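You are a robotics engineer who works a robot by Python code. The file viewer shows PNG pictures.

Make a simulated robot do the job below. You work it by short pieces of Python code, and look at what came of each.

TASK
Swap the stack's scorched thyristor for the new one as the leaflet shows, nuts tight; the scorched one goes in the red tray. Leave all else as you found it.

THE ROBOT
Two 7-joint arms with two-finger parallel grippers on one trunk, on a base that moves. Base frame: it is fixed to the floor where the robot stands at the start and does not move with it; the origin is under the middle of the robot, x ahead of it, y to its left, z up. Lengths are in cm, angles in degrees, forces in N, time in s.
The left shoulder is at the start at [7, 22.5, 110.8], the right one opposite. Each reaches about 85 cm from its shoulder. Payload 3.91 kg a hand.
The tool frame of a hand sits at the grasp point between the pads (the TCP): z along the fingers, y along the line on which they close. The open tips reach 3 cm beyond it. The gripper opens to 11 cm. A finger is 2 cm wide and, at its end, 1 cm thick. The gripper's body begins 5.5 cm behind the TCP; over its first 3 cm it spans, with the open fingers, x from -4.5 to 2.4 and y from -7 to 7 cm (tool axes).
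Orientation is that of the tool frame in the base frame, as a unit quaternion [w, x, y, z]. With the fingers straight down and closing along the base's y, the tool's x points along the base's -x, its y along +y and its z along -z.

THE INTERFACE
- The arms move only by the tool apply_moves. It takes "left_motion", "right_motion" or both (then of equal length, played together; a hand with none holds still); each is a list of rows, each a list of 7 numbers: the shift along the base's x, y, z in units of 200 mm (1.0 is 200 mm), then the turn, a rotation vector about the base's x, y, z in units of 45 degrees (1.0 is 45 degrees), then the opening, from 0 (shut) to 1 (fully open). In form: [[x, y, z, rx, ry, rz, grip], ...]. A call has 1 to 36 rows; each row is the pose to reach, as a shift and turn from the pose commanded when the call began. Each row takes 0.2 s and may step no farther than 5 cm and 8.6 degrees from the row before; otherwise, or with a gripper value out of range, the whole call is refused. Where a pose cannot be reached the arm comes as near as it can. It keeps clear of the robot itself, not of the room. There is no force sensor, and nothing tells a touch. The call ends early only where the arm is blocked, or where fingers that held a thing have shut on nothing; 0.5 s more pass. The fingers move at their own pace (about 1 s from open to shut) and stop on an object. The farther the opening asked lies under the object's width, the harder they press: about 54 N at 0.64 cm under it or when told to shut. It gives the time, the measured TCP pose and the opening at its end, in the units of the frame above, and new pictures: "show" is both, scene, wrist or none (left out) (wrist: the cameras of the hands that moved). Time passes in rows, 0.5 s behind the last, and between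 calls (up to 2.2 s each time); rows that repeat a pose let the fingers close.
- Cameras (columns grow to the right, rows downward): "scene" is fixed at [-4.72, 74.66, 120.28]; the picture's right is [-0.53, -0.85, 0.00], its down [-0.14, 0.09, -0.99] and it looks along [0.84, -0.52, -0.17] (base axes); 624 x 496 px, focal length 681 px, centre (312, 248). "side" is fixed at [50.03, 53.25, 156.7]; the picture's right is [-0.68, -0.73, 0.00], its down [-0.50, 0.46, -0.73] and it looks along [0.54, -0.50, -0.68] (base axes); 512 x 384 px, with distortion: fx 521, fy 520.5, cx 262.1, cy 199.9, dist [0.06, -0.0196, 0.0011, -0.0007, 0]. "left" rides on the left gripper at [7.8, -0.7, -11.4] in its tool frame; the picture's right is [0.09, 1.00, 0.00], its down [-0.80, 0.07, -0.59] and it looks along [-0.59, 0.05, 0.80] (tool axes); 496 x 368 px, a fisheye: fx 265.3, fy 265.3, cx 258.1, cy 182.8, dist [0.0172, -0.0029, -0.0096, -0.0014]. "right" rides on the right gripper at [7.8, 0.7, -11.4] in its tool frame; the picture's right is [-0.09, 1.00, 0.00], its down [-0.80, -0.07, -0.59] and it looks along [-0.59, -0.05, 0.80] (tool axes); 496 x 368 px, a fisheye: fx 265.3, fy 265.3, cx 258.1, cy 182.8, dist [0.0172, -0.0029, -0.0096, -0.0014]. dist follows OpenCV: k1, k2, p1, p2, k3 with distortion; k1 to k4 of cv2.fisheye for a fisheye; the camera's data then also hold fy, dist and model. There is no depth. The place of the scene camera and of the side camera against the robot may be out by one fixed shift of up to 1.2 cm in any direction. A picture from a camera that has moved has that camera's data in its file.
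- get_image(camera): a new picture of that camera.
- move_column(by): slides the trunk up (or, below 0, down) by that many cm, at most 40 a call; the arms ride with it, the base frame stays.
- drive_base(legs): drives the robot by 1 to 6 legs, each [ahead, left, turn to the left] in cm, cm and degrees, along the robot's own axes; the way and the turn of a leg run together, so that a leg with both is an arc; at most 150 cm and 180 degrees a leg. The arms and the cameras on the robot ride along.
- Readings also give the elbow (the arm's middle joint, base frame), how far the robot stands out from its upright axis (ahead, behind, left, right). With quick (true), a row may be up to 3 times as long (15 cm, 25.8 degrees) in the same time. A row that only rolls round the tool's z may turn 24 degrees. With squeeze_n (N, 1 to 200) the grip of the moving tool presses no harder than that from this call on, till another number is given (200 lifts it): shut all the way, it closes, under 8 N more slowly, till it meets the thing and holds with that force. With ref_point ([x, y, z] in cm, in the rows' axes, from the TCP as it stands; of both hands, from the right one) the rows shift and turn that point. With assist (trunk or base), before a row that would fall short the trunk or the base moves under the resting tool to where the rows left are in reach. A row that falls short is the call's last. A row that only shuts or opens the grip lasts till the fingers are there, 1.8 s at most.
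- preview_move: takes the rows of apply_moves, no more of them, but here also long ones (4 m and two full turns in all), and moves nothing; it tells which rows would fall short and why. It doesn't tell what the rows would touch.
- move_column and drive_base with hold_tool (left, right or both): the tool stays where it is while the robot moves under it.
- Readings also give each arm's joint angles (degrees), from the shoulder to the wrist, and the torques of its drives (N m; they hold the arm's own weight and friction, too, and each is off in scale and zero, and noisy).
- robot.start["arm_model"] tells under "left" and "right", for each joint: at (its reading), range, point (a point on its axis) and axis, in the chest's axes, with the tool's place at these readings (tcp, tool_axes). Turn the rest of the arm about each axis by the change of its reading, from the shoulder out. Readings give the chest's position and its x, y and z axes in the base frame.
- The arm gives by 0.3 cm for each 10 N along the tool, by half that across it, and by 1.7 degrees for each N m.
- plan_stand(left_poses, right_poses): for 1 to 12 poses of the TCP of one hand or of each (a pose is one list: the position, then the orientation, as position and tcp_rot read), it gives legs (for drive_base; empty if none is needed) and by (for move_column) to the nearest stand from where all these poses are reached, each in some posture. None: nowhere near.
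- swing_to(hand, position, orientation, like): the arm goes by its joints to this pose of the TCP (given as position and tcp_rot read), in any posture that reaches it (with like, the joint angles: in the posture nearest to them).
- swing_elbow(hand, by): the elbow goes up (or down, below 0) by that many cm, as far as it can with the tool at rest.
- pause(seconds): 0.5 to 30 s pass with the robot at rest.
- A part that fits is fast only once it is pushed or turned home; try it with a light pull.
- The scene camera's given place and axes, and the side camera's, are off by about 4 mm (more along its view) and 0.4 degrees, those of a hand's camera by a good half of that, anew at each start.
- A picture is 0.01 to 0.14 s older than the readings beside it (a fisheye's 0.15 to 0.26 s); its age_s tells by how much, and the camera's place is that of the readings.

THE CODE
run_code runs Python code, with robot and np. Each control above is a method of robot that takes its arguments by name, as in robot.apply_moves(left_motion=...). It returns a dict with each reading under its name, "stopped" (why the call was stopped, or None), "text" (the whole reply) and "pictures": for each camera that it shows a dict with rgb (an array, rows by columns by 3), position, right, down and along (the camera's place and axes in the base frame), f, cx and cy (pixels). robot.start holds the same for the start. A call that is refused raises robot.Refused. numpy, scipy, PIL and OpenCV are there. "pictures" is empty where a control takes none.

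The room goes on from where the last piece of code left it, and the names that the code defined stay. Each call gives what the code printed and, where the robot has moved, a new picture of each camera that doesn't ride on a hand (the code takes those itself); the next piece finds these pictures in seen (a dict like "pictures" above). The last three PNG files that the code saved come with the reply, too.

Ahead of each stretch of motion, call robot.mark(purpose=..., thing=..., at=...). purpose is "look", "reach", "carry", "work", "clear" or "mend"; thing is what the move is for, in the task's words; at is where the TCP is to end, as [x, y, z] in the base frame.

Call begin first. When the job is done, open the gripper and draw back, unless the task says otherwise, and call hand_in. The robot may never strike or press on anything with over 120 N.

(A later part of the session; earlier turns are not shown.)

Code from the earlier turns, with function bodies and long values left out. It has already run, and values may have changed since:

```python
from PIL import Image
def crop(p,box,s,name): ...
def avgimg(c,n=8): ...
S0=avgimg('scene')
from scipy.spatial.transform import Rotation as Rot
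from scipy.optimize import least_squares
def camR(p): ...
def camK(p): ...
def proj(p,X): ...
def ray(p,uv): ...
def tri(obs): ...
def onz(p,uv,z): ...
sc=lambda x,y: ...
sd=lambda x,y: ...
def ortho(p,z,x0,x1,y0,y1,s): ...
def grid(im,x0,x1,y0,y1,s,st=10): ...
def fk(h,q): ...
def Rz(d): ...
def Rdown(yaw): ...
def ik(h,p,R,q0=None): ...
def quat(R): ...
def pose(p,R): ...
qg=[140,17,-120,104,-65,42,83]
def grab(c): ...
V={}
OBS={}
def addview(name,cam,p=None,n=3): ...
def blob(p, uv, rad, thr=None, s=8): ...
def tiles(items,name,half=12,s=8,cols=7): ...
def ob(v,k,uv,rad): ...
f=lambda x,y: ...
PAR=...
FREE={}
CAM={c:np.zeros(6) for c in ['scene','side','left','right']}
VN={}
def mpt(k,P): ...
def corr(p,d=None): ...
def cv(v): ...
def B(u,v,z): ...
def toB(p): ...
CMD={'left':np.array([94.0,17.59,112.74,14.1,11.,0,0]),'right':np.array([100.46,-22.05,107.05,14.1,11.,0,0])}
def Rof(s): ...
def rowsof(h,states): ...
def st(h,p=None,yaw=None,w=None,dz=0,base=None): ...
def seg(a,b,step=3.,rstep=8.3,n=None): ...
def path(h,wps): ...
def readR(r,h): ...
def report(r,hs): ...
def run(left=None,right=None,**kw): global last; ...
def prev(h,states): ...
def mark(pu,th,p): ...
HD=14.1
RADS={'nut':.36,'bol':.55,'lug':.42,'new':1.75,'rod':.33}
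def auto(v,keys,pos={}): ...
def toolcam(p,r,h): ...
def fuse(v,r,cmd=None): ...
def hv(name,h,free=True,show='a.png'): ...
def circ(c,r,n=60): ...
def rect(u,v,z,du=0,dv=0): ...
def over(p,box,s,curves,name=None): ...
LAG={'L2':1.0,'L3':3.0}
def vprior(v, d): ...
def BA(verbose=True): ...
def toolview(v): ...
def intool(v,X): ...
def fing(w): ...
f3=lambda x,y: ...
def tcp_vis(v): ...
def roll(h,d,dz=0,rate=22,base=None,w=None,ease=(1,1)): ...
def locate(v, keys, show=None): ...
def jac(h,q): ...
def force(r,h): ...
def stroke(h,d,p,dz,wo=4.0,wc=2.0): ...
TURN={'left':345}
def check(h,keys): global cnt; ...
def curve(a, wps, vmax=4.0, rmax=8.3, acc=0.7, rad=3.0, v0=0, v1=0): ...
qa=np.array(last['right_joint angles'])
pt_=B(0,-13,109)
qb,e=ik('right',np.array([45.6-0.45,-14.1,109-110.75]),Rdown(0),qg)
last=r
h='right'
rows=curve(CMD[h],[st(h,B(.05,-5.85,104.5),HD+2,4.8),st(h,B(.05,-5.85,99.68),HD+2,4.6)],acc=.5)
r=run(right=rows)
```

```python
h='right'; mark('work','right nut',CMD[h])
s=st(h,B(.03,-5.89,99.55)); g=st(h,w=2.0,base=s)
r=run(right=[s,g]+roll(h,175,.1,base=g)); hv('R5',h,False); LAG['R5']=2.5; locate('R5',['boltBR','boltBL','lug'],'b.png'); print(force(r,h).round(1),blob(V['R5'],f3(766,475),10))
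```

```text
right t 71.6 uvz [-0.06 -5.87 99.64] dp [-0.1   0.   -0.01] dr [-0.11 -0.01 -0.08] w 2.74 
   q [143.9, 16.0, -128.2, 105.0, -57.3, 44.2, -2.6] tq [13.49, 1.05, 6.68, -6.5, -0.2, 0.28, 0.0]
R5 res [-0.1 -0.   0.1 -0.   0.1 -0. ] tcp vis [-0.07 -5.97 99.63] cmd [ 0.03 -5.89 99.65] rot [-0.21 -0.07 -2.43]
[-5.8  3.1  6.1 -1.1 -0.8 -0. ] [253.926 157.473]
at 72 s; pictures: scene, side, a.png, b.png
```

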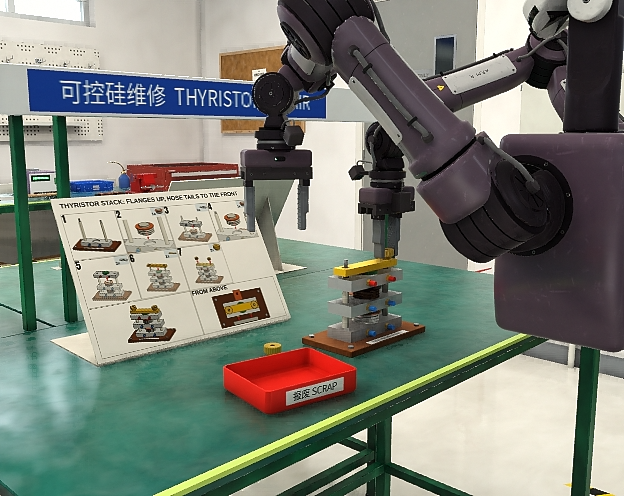

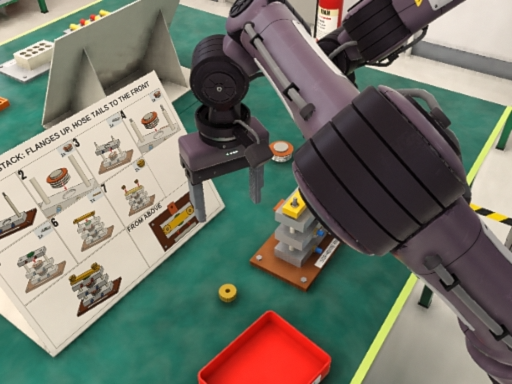

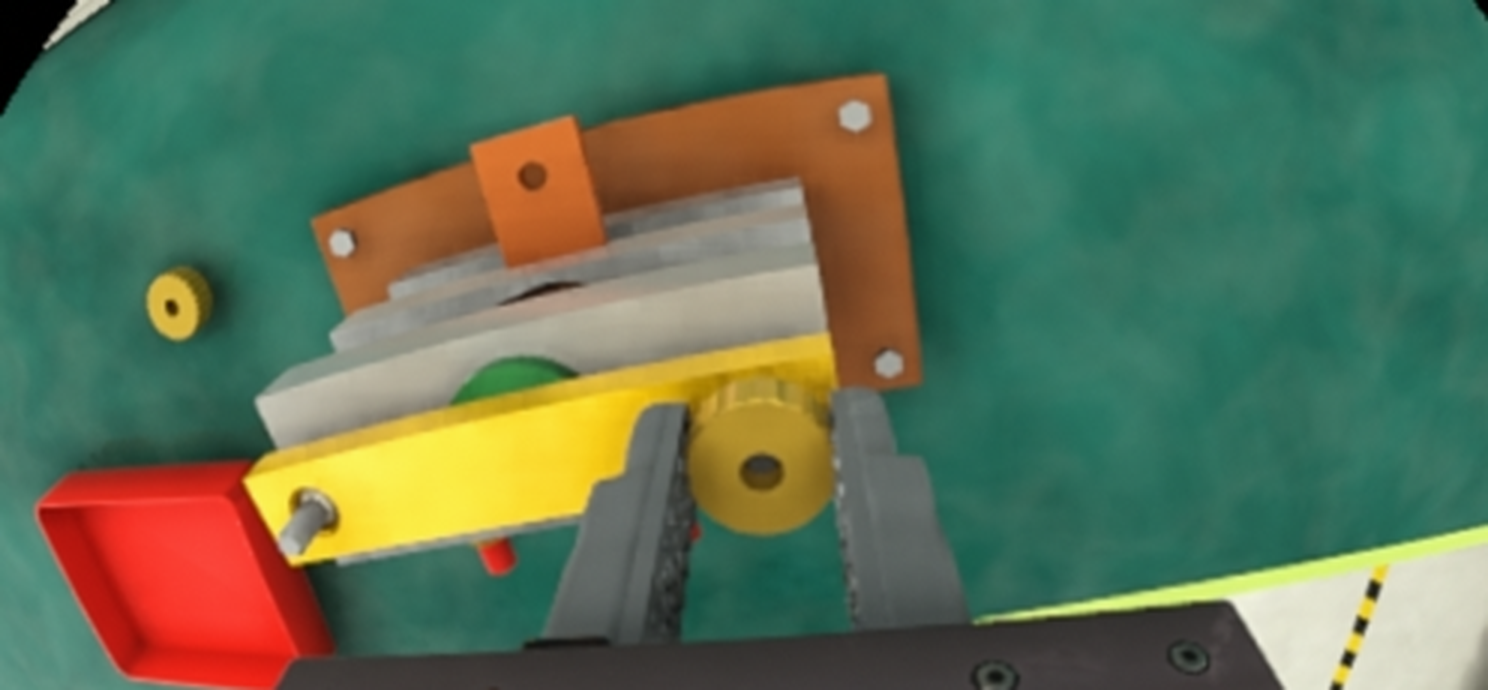

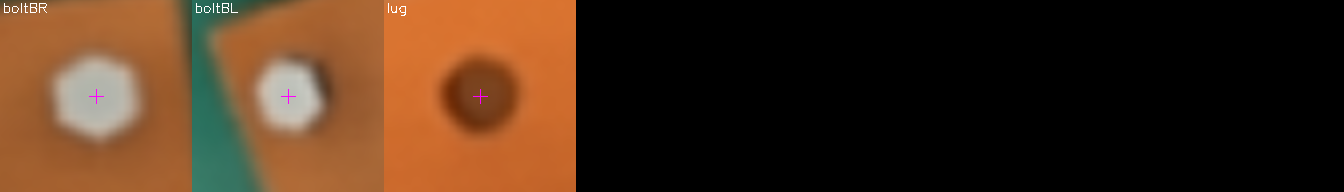

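```python
RADS['pnL']=.36; PAR['zrod']=97.45
ob('R5','boltFR',f3(888,363),6)
for v,uv in {'R5':(171,308),'R4':(1337,388),'R3':(1343,303),'L12':(789,239)}.items(): ob(v,'pnL',f3(*uv),5)
for v,uv in {'R5':(290,545),'R4':(1282,445),'R3':(1308,296),'L12':(349,408)}.items(): ob(v,'rodL',f3(*uv),0)
for k,uv in {'topBL':(255,401),'topBR':(818,265),'baseBR':(887,72),'baseBL':(310,220),'baseFR':(922,385),'barBL':(243,481)}.items(): ob('R5',k,f3(*uv),0)
for k,uv in {'topFL':(1296,285),'topFR':(683,280),'barFL':(1321,364),'barBL':(1297,466)}.items(): ob('R4',k,f3(*uv),0)
for v in['L7','L8','L9']: OBS[v]={}
BA()
h='right'
r=run(right=roll(h,170,.1)); TURN[h]=345
d,n=check(h,['boltFR','boltFL'])
```

```text
S0 rms 0.24 {} 
D0 rms 0.31 {'barFL': [-0.8, -0.3]} 
L1 rms 0.32 {'topFL': [1.0, 0.3]} [ 0.078 -0.094 -0.048 -0.035 -0.089 -0.048]
R1 rms 0.23 {} [-0.015 -0.028 -0.05   0.006  0.021  0.042]
L2 rms 0.34 {'topFL': [0.0, 1.1], 'barBL': [0.8, 0.4]} [0.002 0.007 0.019 0.027 0.04  0.036]
R2 rms 0.10 {} [-0.02   0.005  0.003  0.017 -0.004  0.064]
L3 rms 0.35 {'baseFL': [0.9, -0.4]} [-0.15  -0.008 -0.032  0.017 -1.143  1.554]
L4 rms 0.15 {} [-0.048  0.041 -0.034 -0.049 -0.004 -0.042]
L5 rms 0.16 {} [ 0.292 -0.028 -0.001 -0.043  1.298 -1.731]
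L6 rms 0.08 {} [ 0.198  0.041  0.034  0.107  0.935 -1.233]
L10 rms 0.13 {} [ 0.198 -0.028  0.015  0.022  1.335 -1.585]
L12 rms 0.21 {} [ 0.023  0.006  0.014 -0.043 -0.084 -0.049]
R3 rms 0.17 {} [ 0.037  0.036 -0.035  0.001 -0.013 -0.041]
R4 rms 0.35 {} [ 0.006  0.001 -0.021 -0.065 -0.014 -0.014]
R5 rms 0.29 {'baseBR': [-0.6, 0.8]} [ 0.308 -0.038  0.069  0.038  1.35  -1.911]
cx=94.98(0.02) cy=0.00(0.02) th=14.09(0.10) a=5.81(0.01) zn=97.95(0.15) bu=4.71(0.01) bv=9.74(0.02) zb=83.41(0.16) pu=5.97(0.02) pv=11.01(0.03) zp=82.90(0.16) tu=2.79(0.02) tv=7.53(0.02) ztop=94.24(0.15) tdu=-0.00(0.01) tdv=-0.02(0.02) tth=0.02(0.10) ru=1.39(0.02) rv=7.56(0.03) zbar=96.02(0.15) zrod=97.41(0.15)
new [117.39  -14.825  84.618] [0.079 0.059 0.17 ] [ 18.128 -19.833  84.618]
lug [100.22    1.296  88.135] [0.03  0.029 0.161] [ 5.398 -0.019 88.135]
pnL [95.149 19.829 83.604] [0.047 0.057 0.169] [ 4.99  19.192 83.604]
scene [ 0.131  0.296  0.388  0.075 -0.217  0.012] [0.375 0.391 0.357 0.178 0.173 0.126]
side [-0.216  0.033  0.228 -0.08   0.114  0.091] [0.229 0.233 0.255 0.127 0.137 0.133]
left [-0.051  0.031  0.043 -0.057  0.066 -0.109] [0.036 0.089 0.117 0.066 0.085 0.099]
right [ 0.157 -0.065 -0.151 -0.006 -0.292  0.071] [0.045 0.092 0.119 0.073 0.093 0.096]
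right t 74.0 uvz [ 0.03 -5.77 99.77] dp [-0.06  0.15  0.02] dr [0.11 0.23 0.05] w 2.74 
   q [149.5, 12.3, -135.4, 106.4, -46.2, 47.7, -167.7] tq [13.68, 1.56, 5.43, -8.07, -0.33, 0.51, -0.05]
R11 res [ 0. -0. -0.  0.] tcp vis [ 0.04 -5.83 99.71] cmd [ 0.05 -5.93 99.75] rot [ 0.12  0.12 -1.34]
F [-3.2  2.9  7.9 -1.5 -0.1  0.1]
at 74 s; pictures: scene, side, a.png
```

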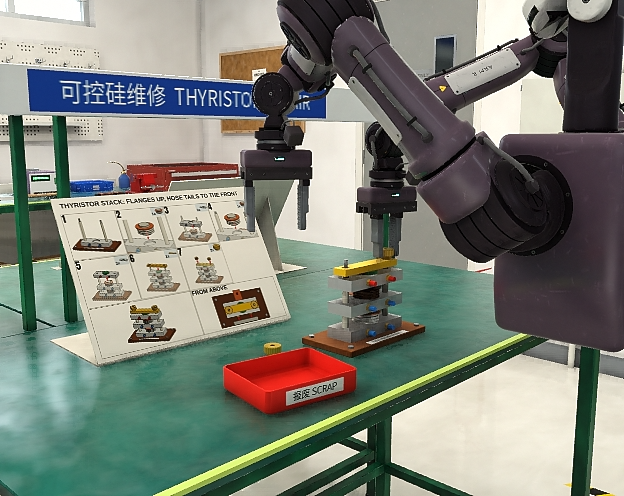

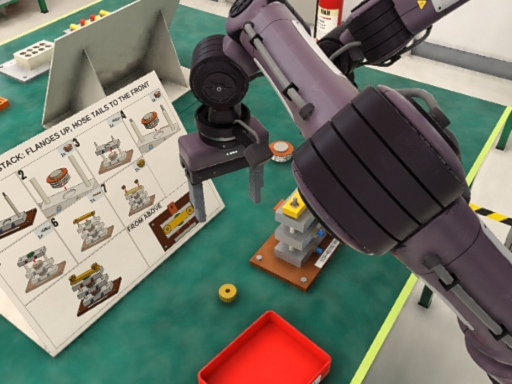

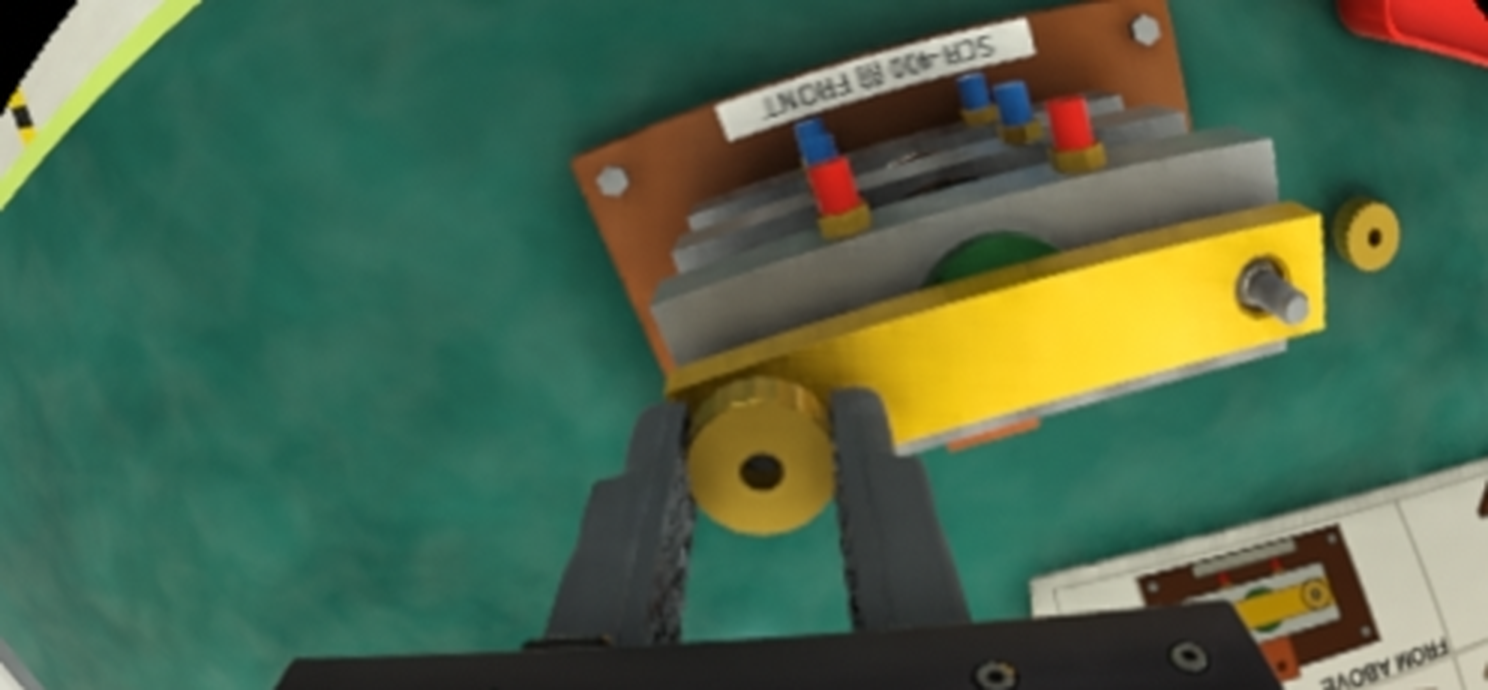

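```python
h='right'
for i in range(4):
    z=99.55+.13*TURN[h]/360
    r=run(right=stroke(h,345,B(.05,-5.87,z),.45)); TURN[h]+=345
    d,n=check(h,['boltFR','boltFL']); print(TURN,d,blob(V[n],f3(762,472),10))
    if d[2]>-.17: break
SB=grab('scene')
Image.fromarray(np.hstack([over(p,(368,230,404,275),12,[]) for p in(S0,SB)])).save('b.png')
```

```text
right t 82.7 uvz [-0.12 -5.75 99.69] dp [-0.2   0.07 -0.43] dr [ 0.   -0.11 -0.07] w 2.8 
   q [150.0, 11.9, -135.8, 106.6, -45.6, 48.0, -167.1] tq [16.94, 2.79, 7.48, -12.52, -0.02, -0.31, -0.06]
R12 res [-0.1  0.1  0.1  0. ] tcp vis [-0.03 -5.81 99.8 ] cmd [  0.05  -5.87 100.12] rot [ 0.01 -0.1  -0.21]
F [ 3.1  6.7 17.1 -2.1  0.3  0. ]
{'left': 1725, 'right': 690} [-0.09   0.041 -0.321] [253.987 158.261]
right t 91.2 uvz [ 0.01 -5.79 99.78] dp [-0.06  0.07 -0.47] dr [ 0.   -0.11  0.05] w 2.75 
   q [149.9, 12.0, -135.5, 106.5, -46.1, 47.9, -167.4] tq [17.09, 2.39, 9.17, -12.46, 0.15, -0.17, -0.08]
R13 res [-0.1  0.   0.1 -0. ] tcp vis [ 0.05 -5.84 99.88] cmd [  0.05  -5.87 100.25] rot [ 0.05 -0.08 -0.11]
F [ 1.4  9.7 18.7 -2.7  0.2  0. ]
{'left': 1725, 'right': 1035} [-0.008  0.028 -0.365] [253.92  157.737]
right t 99.8 uvz [ -0.02  -5.88 100.11] dp [-0.07 -0.03 -0.26] dr [-0.23  0.11  0.39] w 2.78 
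   q [149.8, 12.1, -135.2, 106.2, -46.7, 48.2, -168.2] tq [17.39, 2.42, 7.64, -12.73, -0.05, -0.51, -0.05]
R14 res [ 0.1 -0.  -0.1  0. ] tcp vis [  0.03  -5.83 100.08] cmd [  0.05  -5.87 100.37] rot [-0.07  0.01 -1.75]
F [ 3.6  7.6 17.5 -2.4  0.2  0. ]
{'left': 1725, 'right': 1380} [-0.027  0.038 -0.292] [253.978 157.542]
right t 108.9 uvz [  0.11  -5.92 100.56] dp [ 0.07 -0.03  0.06] dr [-0.11 -0.   -0.18] w 2.73 
   q [150.6, 11.8, -135.5, 105.8, -46.7, 49.2, -168.0] tq [13.21, 2.12, 6.26, -8.3, -0.09, -0.03, 0.05]
R15 res [ 0.1 -0.  -0.1  0. ] tcp vis [  0.11  -5.86 100.47] cmd [  0.05  -5.87 100.5 ] rot [-0.16 -0.03 -0.2 ]
F [-5.   3.5  6.4 -1.1 -1.  -0.1]
{'left': 1725, 'right': 1725} [ 0.059  0.026 -0.024] [253.859 158.306]
at 109 s; pictures: scene, side, a.png, b.png
```

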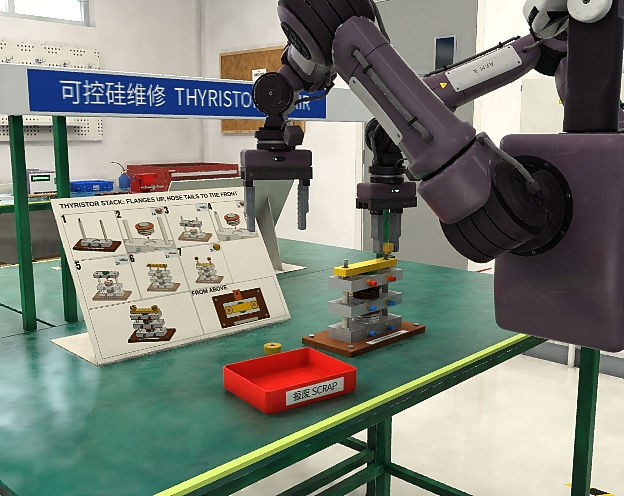

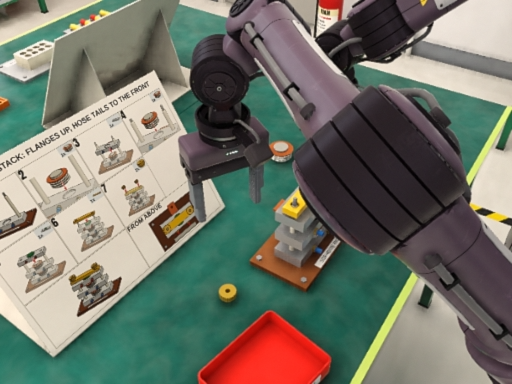

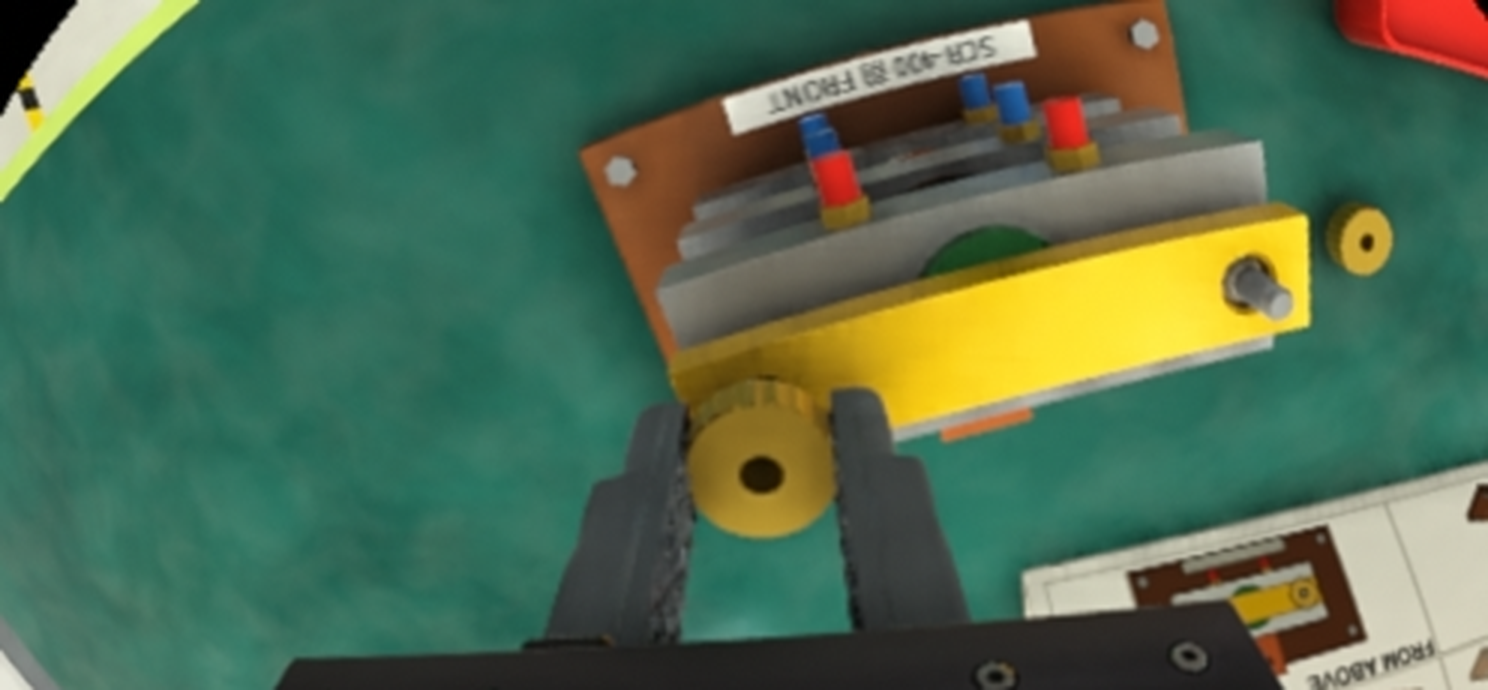

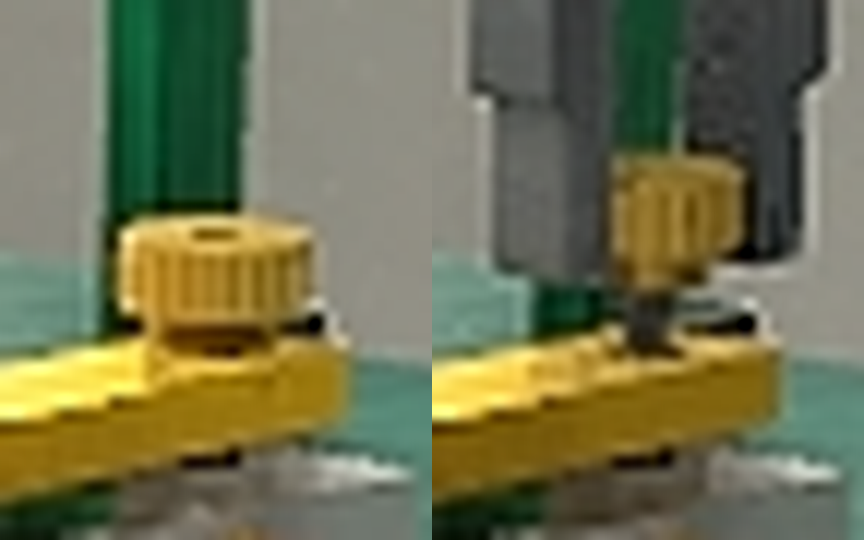

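```python
h='right'; ZT=81.65
for v in ['R12','R13','R14']: OBS[v]={}
NR=B(-1,-19,85.3)
rows=curve(CMD[h],[st(h,dz=3.6),st(h,B(-1,-19,101),HD+240),st(h,NR,HD+210)],rad=[1.8,6],acc=.7); print(len(rows))
mark('carry','right nut',NR)
r=run(right=rows); print(force(r,h).round(1)); NRs=CMD[h].copy()
hv('R16',h,show='b.png')
assert r['right_grip_width']>2.5
o=st(h,w=4.8); mark('clear','right nut',B(-1,-19,103))
rows=[o]+curve(o,[st(h,dz=2.5,base=o),st(h,B(-1,-19,103.5),HD+150,base=o),st(h,B(0,0,103.5),HD+90,base=o),st(h,B(0,0,100.5),HD+90,base=o)],acc=.7,rad=[1,5,3]); print(len(rows))
mark('reach','yellow clamp bar',B(0,0,98.1))
r=run(right=rows); hv('R17',h); locate('R17',['boltFR','boltBR','lug'])
```

```text
23
right t 114.5 uvz [ -1.09 -19.06  85.31] dp [-0.07 -0.08  0.01] dr [ 0.06  0.15 -0.05] w 2.73 
   q [121.5, 42.6, -127.6, 113.6, -67.1, 14.7, -53.5] tq [13.9, -1.72, 11.24, -2.7, 0.06, -0.09, 0.09]
[-1.4  6.  12.8 -1.4 -0.2 -0.1]
23
right t 120.6 uvz [ -0.09  -0.09 100.5 ] dp [-0.07 -0.11  0.  ] dr [0.   0.   0.03] w 4.83 
   q [135.5, 10.5, -115.9, 96.5, -68.7, 42.2, 83.6] tq [13.71, 2.47, 8.96, -6.7, 0.08, -0.09, 0.07]
R17 res [-0.  -6.   0.3  0.1 -0.2  0.6] tcp vis [ -0.11  -0.08 100.71] cmd [  0.    0.  100.5] rot [-0.02  0.06  0.41]
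at 121 s; pictures: scene, side, b.png, a.png
```

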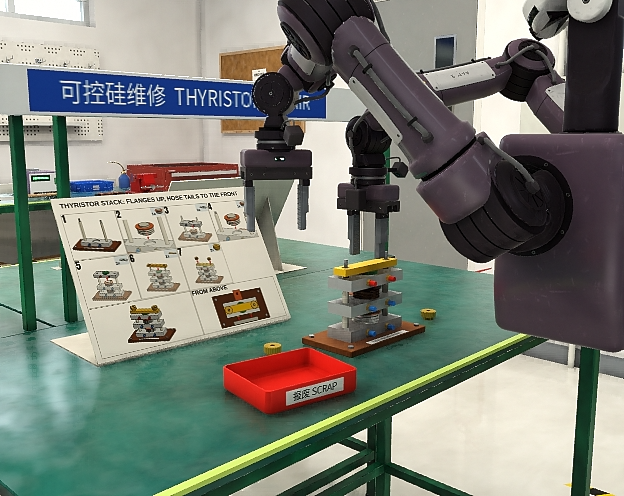

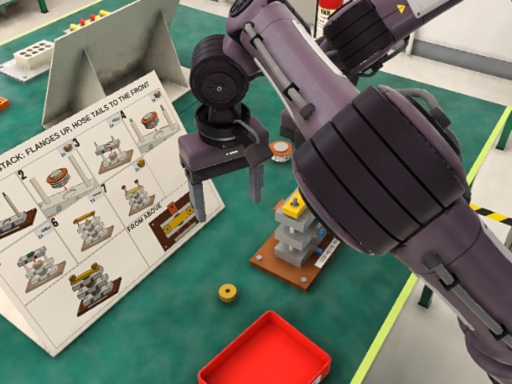

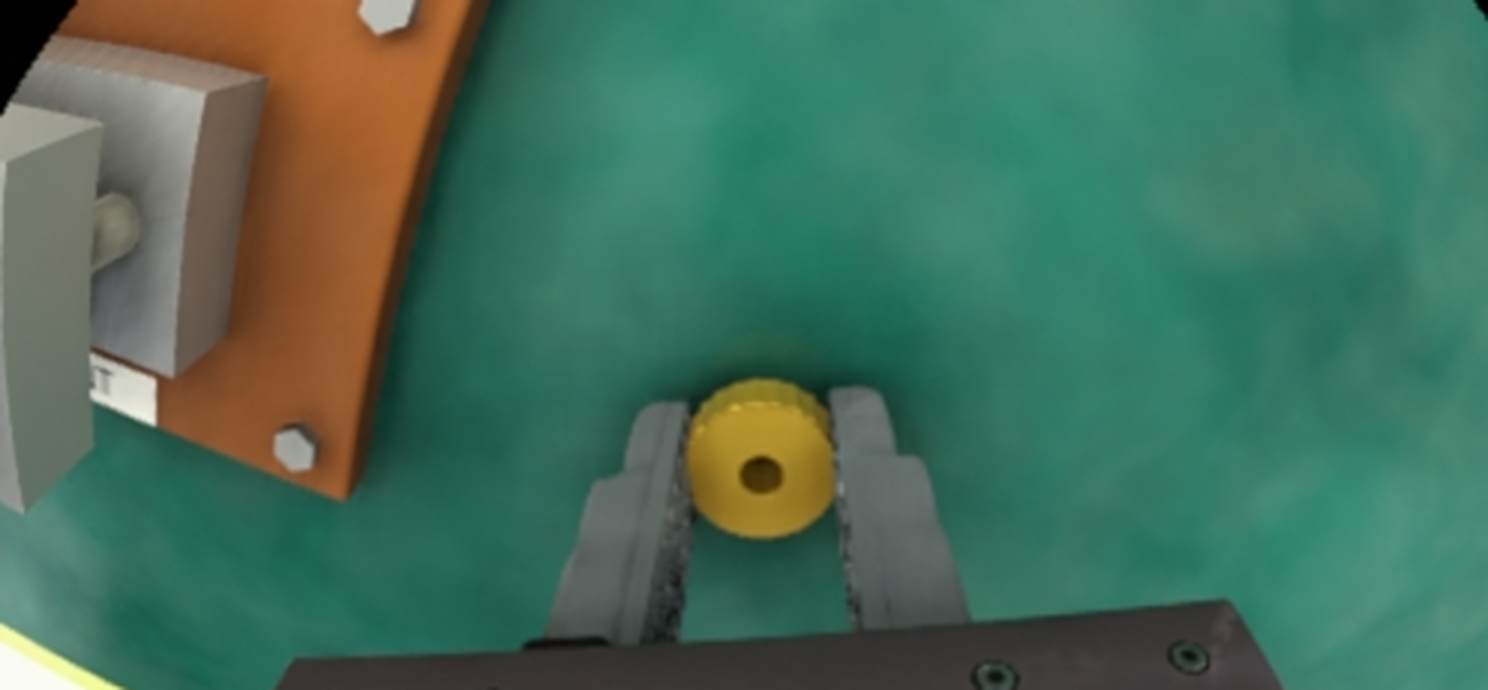

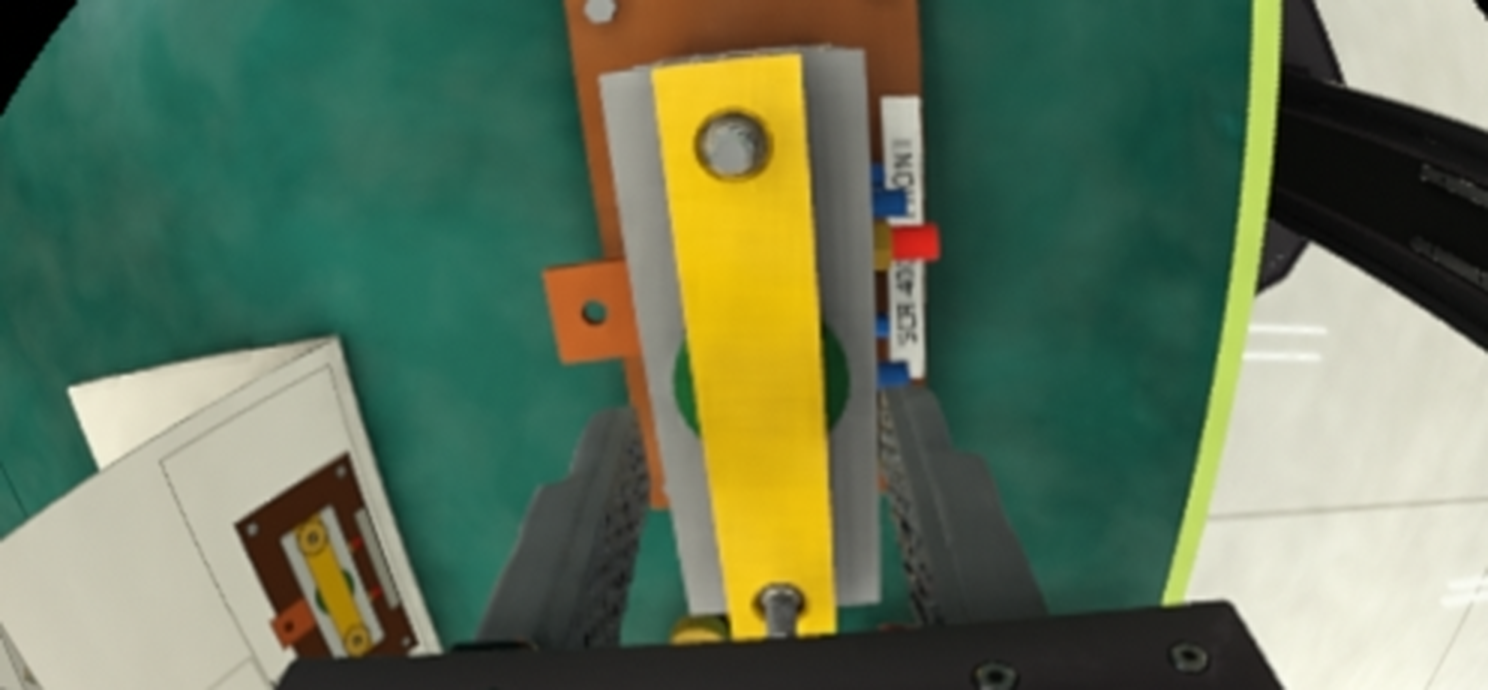

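```python
def locate(v,keys,man={},show=None):
    OBS[v]={}
    for k,uv in man.items(): ob(v,k,f3(*uv[:2]),uv[2] if len(uv)>2 else 0)
    ks=list(keys)+list(man)
    for it in range(2):
        auto(v,keys); X=[mpt(k,PAR) if mpt(k,PAR) is not None else FREE[k] for k in ks]; U=np.array([OBS[v][k] for k in ks])
        s=least_squares(lambda d:np.r_[((proj(corr(V[v],CAM[V[v]['cam']]+d),X)-U)/.25).ravel(),vprior(v,d)*.6],np.zeros(6),loss='soft_l1',f_scale=2); VN[v]=s.x
    print(v,'res',(s.fun[:-7]*.25).round(1),'tcp vis',toB(tcp_vis(v)[0]).round(2),'cmd',toB(V[v]['cmd'][:3]).round(2),'rot',np.degrees(Rot.from_matrix(tcp_vis(v)[1]@Rof(V[v]['cmd']).T).as_rotvec()).round(2))
    if show: tiles([(V[v],OBS[v][k],k) for k in ks],show)
locate('R17',['boltBR','lug'],{'rodR':(732,152),'topBR':(599,74),'topFR':(864,49),'topFL':(880,601),'topBL':(690,616),'barBR':(651,68),'barFR':(801,53)},'b.png')
h='right'
s=st(h,B(.08,.05,98.15)); g=st(h,w=1.9,base=s)
r=run(right=curve(CMD[h],[s],acc=.4)+[g]); hv('R18',h,False); print(force(r,h).round(1)); BARs=CMD[h].copy()
crop(grab('scene'),(320,220,420,300),9,'c.png')
```

```text
R17 res [-0.   0.2 -0.1 -0.2 -0.2  1.2  0.2 -0.1 -0.1 -0.3 -0.3  0.7  0.5 -0.2  0.6 -0.2 -0.4 -0.1] tcp vis [ -0.03   0.06 100.51] cmd [  0.    0.  100.5] rot [0.12 0.11 0.12]
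right t 122.6 uvz [ 0.11  0.03 98.14] dp [ 0.03 -0.01 -0.01] dr [ 0.07  0.09 -0.13] w 2.76 
   q [132.6, 10.5, -116.2, 97.4, -67.3, 39.0, 85.1] tq [15.07, 2.59, 9.43, -6.44, -0.14, -0.03, 0.08]
[-7.   2.9 10.3 -0.8 -1.3 -0.1]
at 123 s; pictures: scene, side, b.png, a.png, c.png
```

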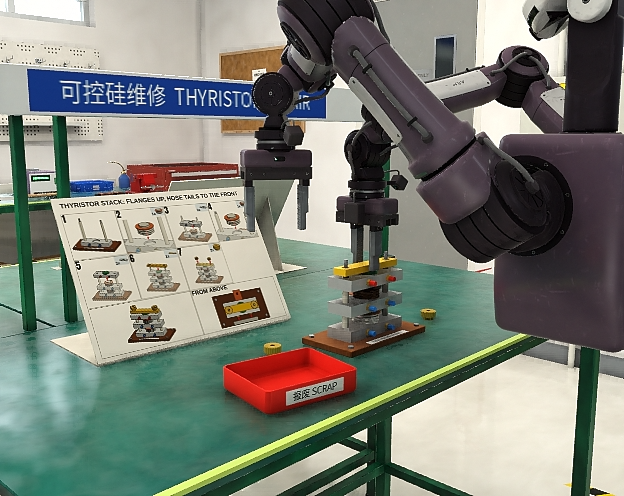

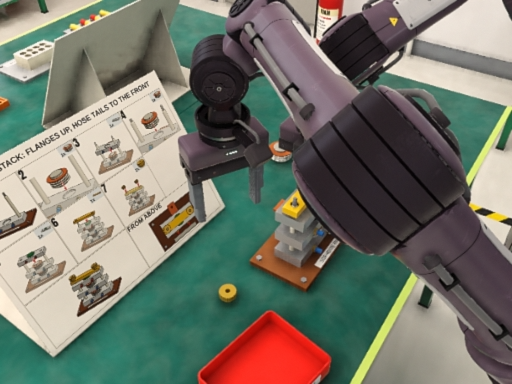

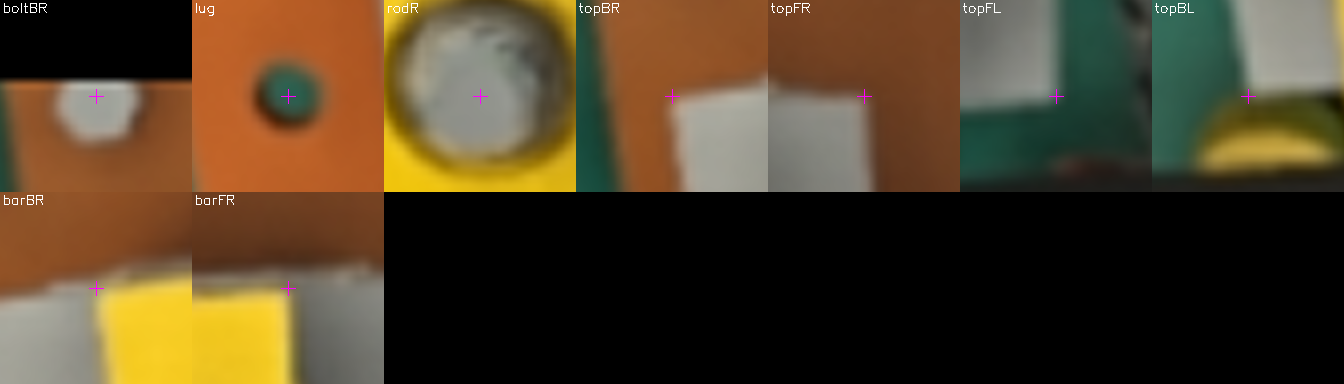

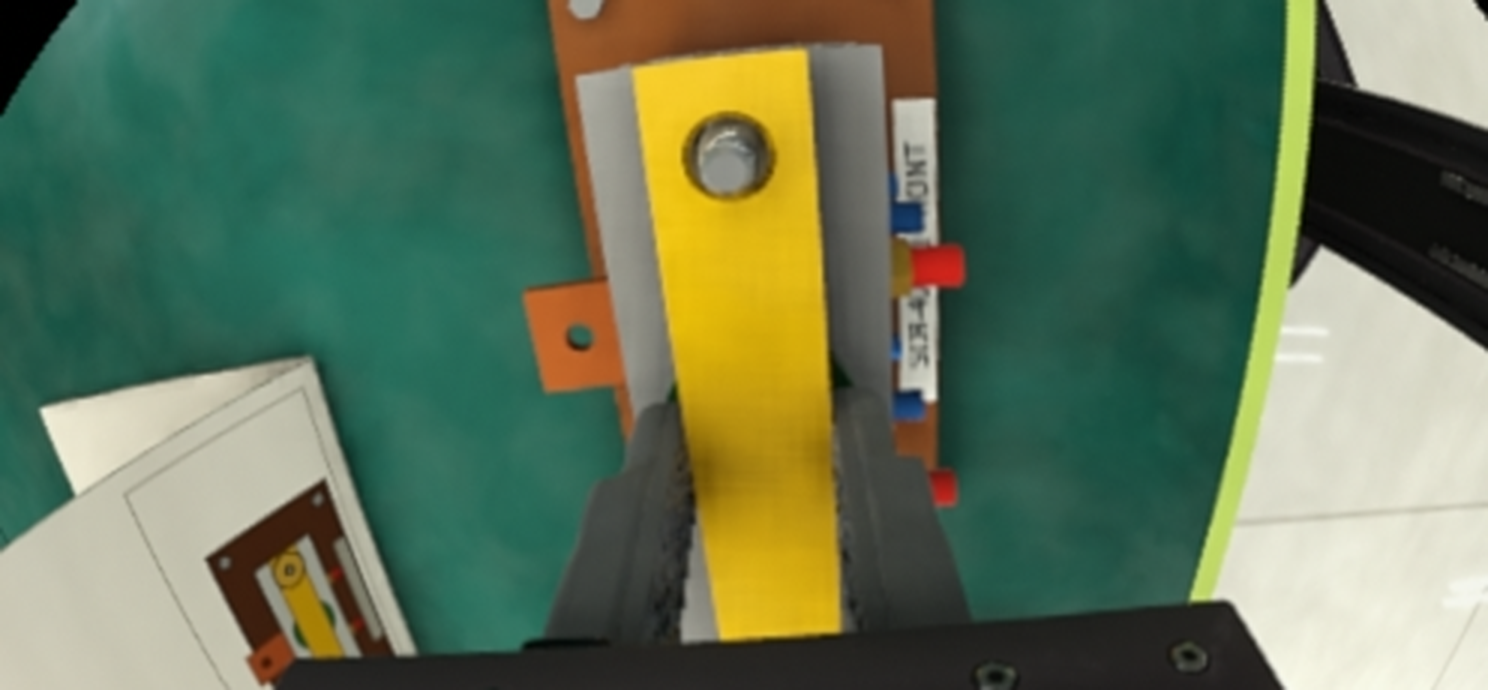

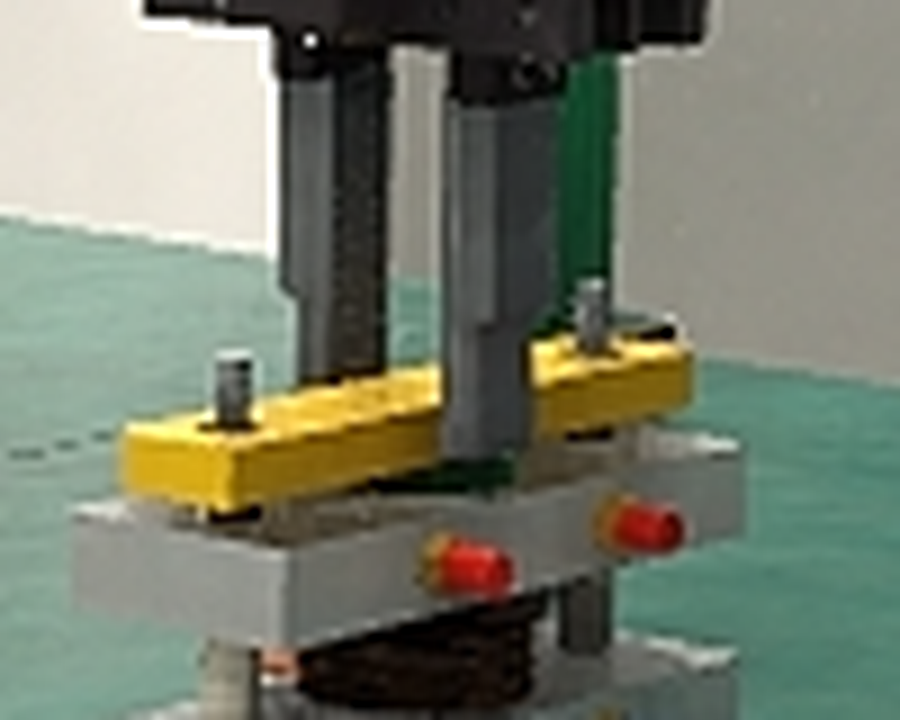

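```python
h='right'; PB=B(-7,-31,85.0)
rows=curve(CMD[h],[st(h,dz=5),st(h,B(-7,-31,102.5)),st(h,PB)],rad=[1.8,8],acc=.5); print(len(rows))
mark('carry','yellow clamp bar',PB)
r=run(right=rows); print(force(r,h).round(1)); PBs=CMD[h].copy(); hv('R19',h)
```

```text
21
right t 127.9 uvz [ -7.1  -30.96  85.06] dp [-0.1   0.01  0.06] dr [ 0.07  0.09 -0.13] w 2.76 
   q [132.1, 69.7, -136.8, 122.7, -77.2, 7.7, 48.2] tq [10.45, -4.33, 11.58, -0.74, 0.09, 0.13, 0.14]
[-0.5  6.3 14.7 -1.3  0.2 -0.2]
at 128 s; pictures: scene, side, a.png
```

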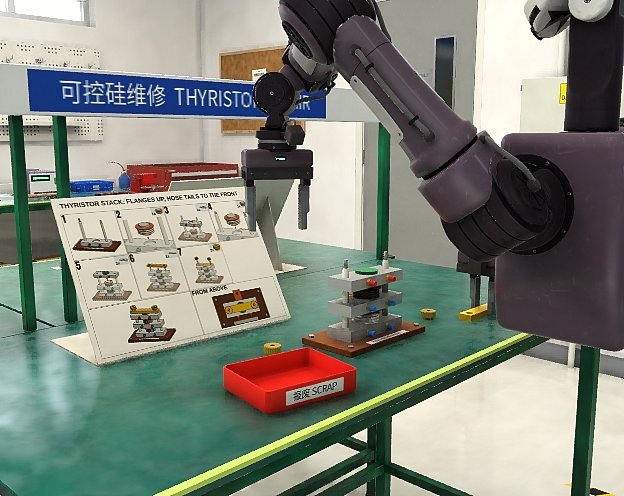

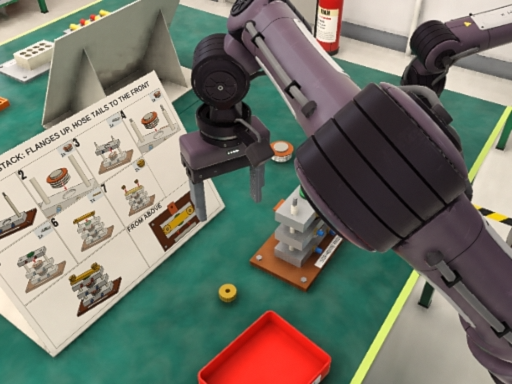

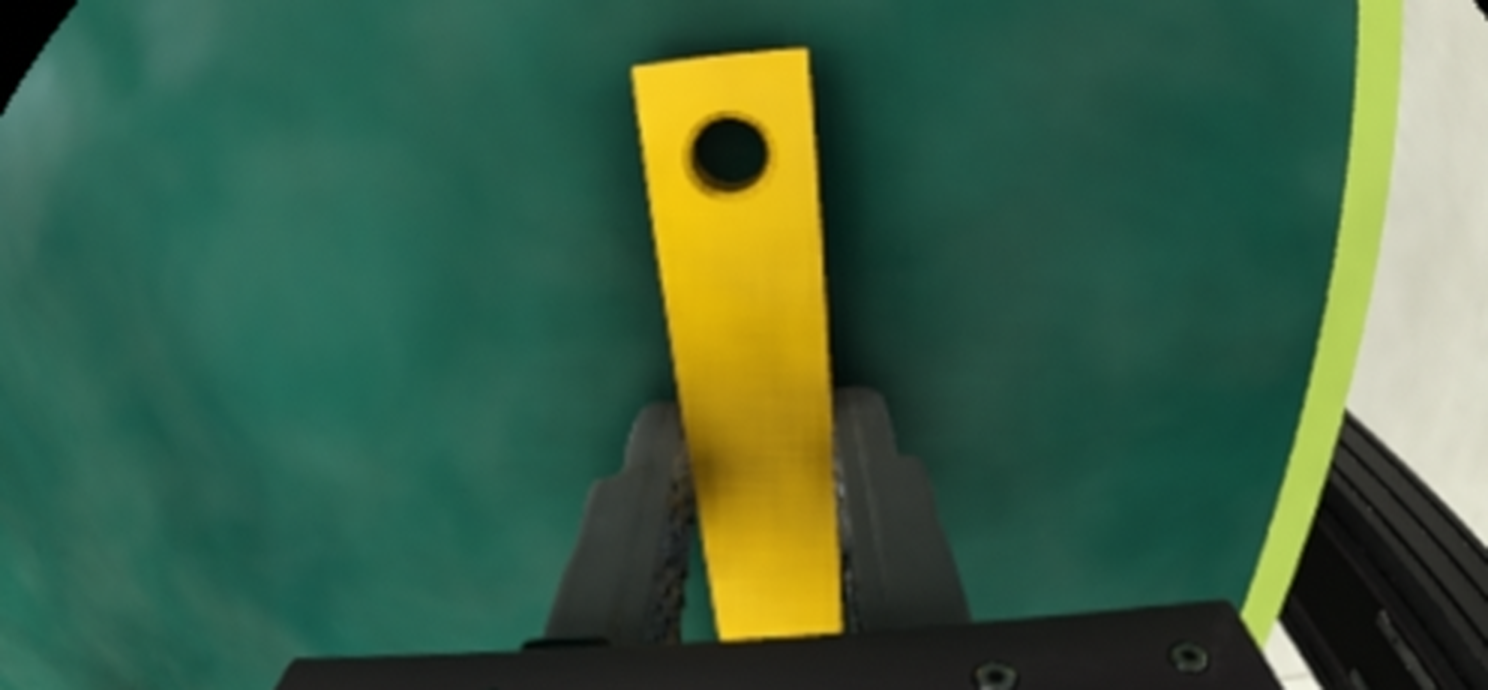

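```python
h='right'; o=st(h,w=4.6); mark('clear','yellow clamp bar',B(-7,-31,95))
rows=[o]+curve(o,[st(h,dz=2.5,base=o),st(h,B(-6,-27,103),w=7.6),st(h,B(.06,0,103),w=7.6),st(h,B(.06,0,95.65),w=7.6)],acc=.6,rad=[1,8,3.5]); print(len(rows))
mark('reach','top heat sink',B(0,0,95.65))
r=run(right=rows); hv('R20',h)
addview('L13','left'); fuse('L13',last); crop(V['L13'],(20,40,220,200),6,'b.png')
crop(grab('scene'),(320,230,420,310),9,'c.png')
```

```text
20
right t 133.2 uvz [ 0.17  0.02 95.73] dp [0.1  0.05 0.08] dr [-0.3  -0.2  -0.04] w 7.65 
   q [130.8, 10.0, -118.1, 98.5, -64.5, 36.6, 86.8] tq [14.93, 2.22, 9.16, -6.03, 0.01, -0.03, 0.0]
at 133 s; pictures: scene, side, a.png, b.png, c.png
```

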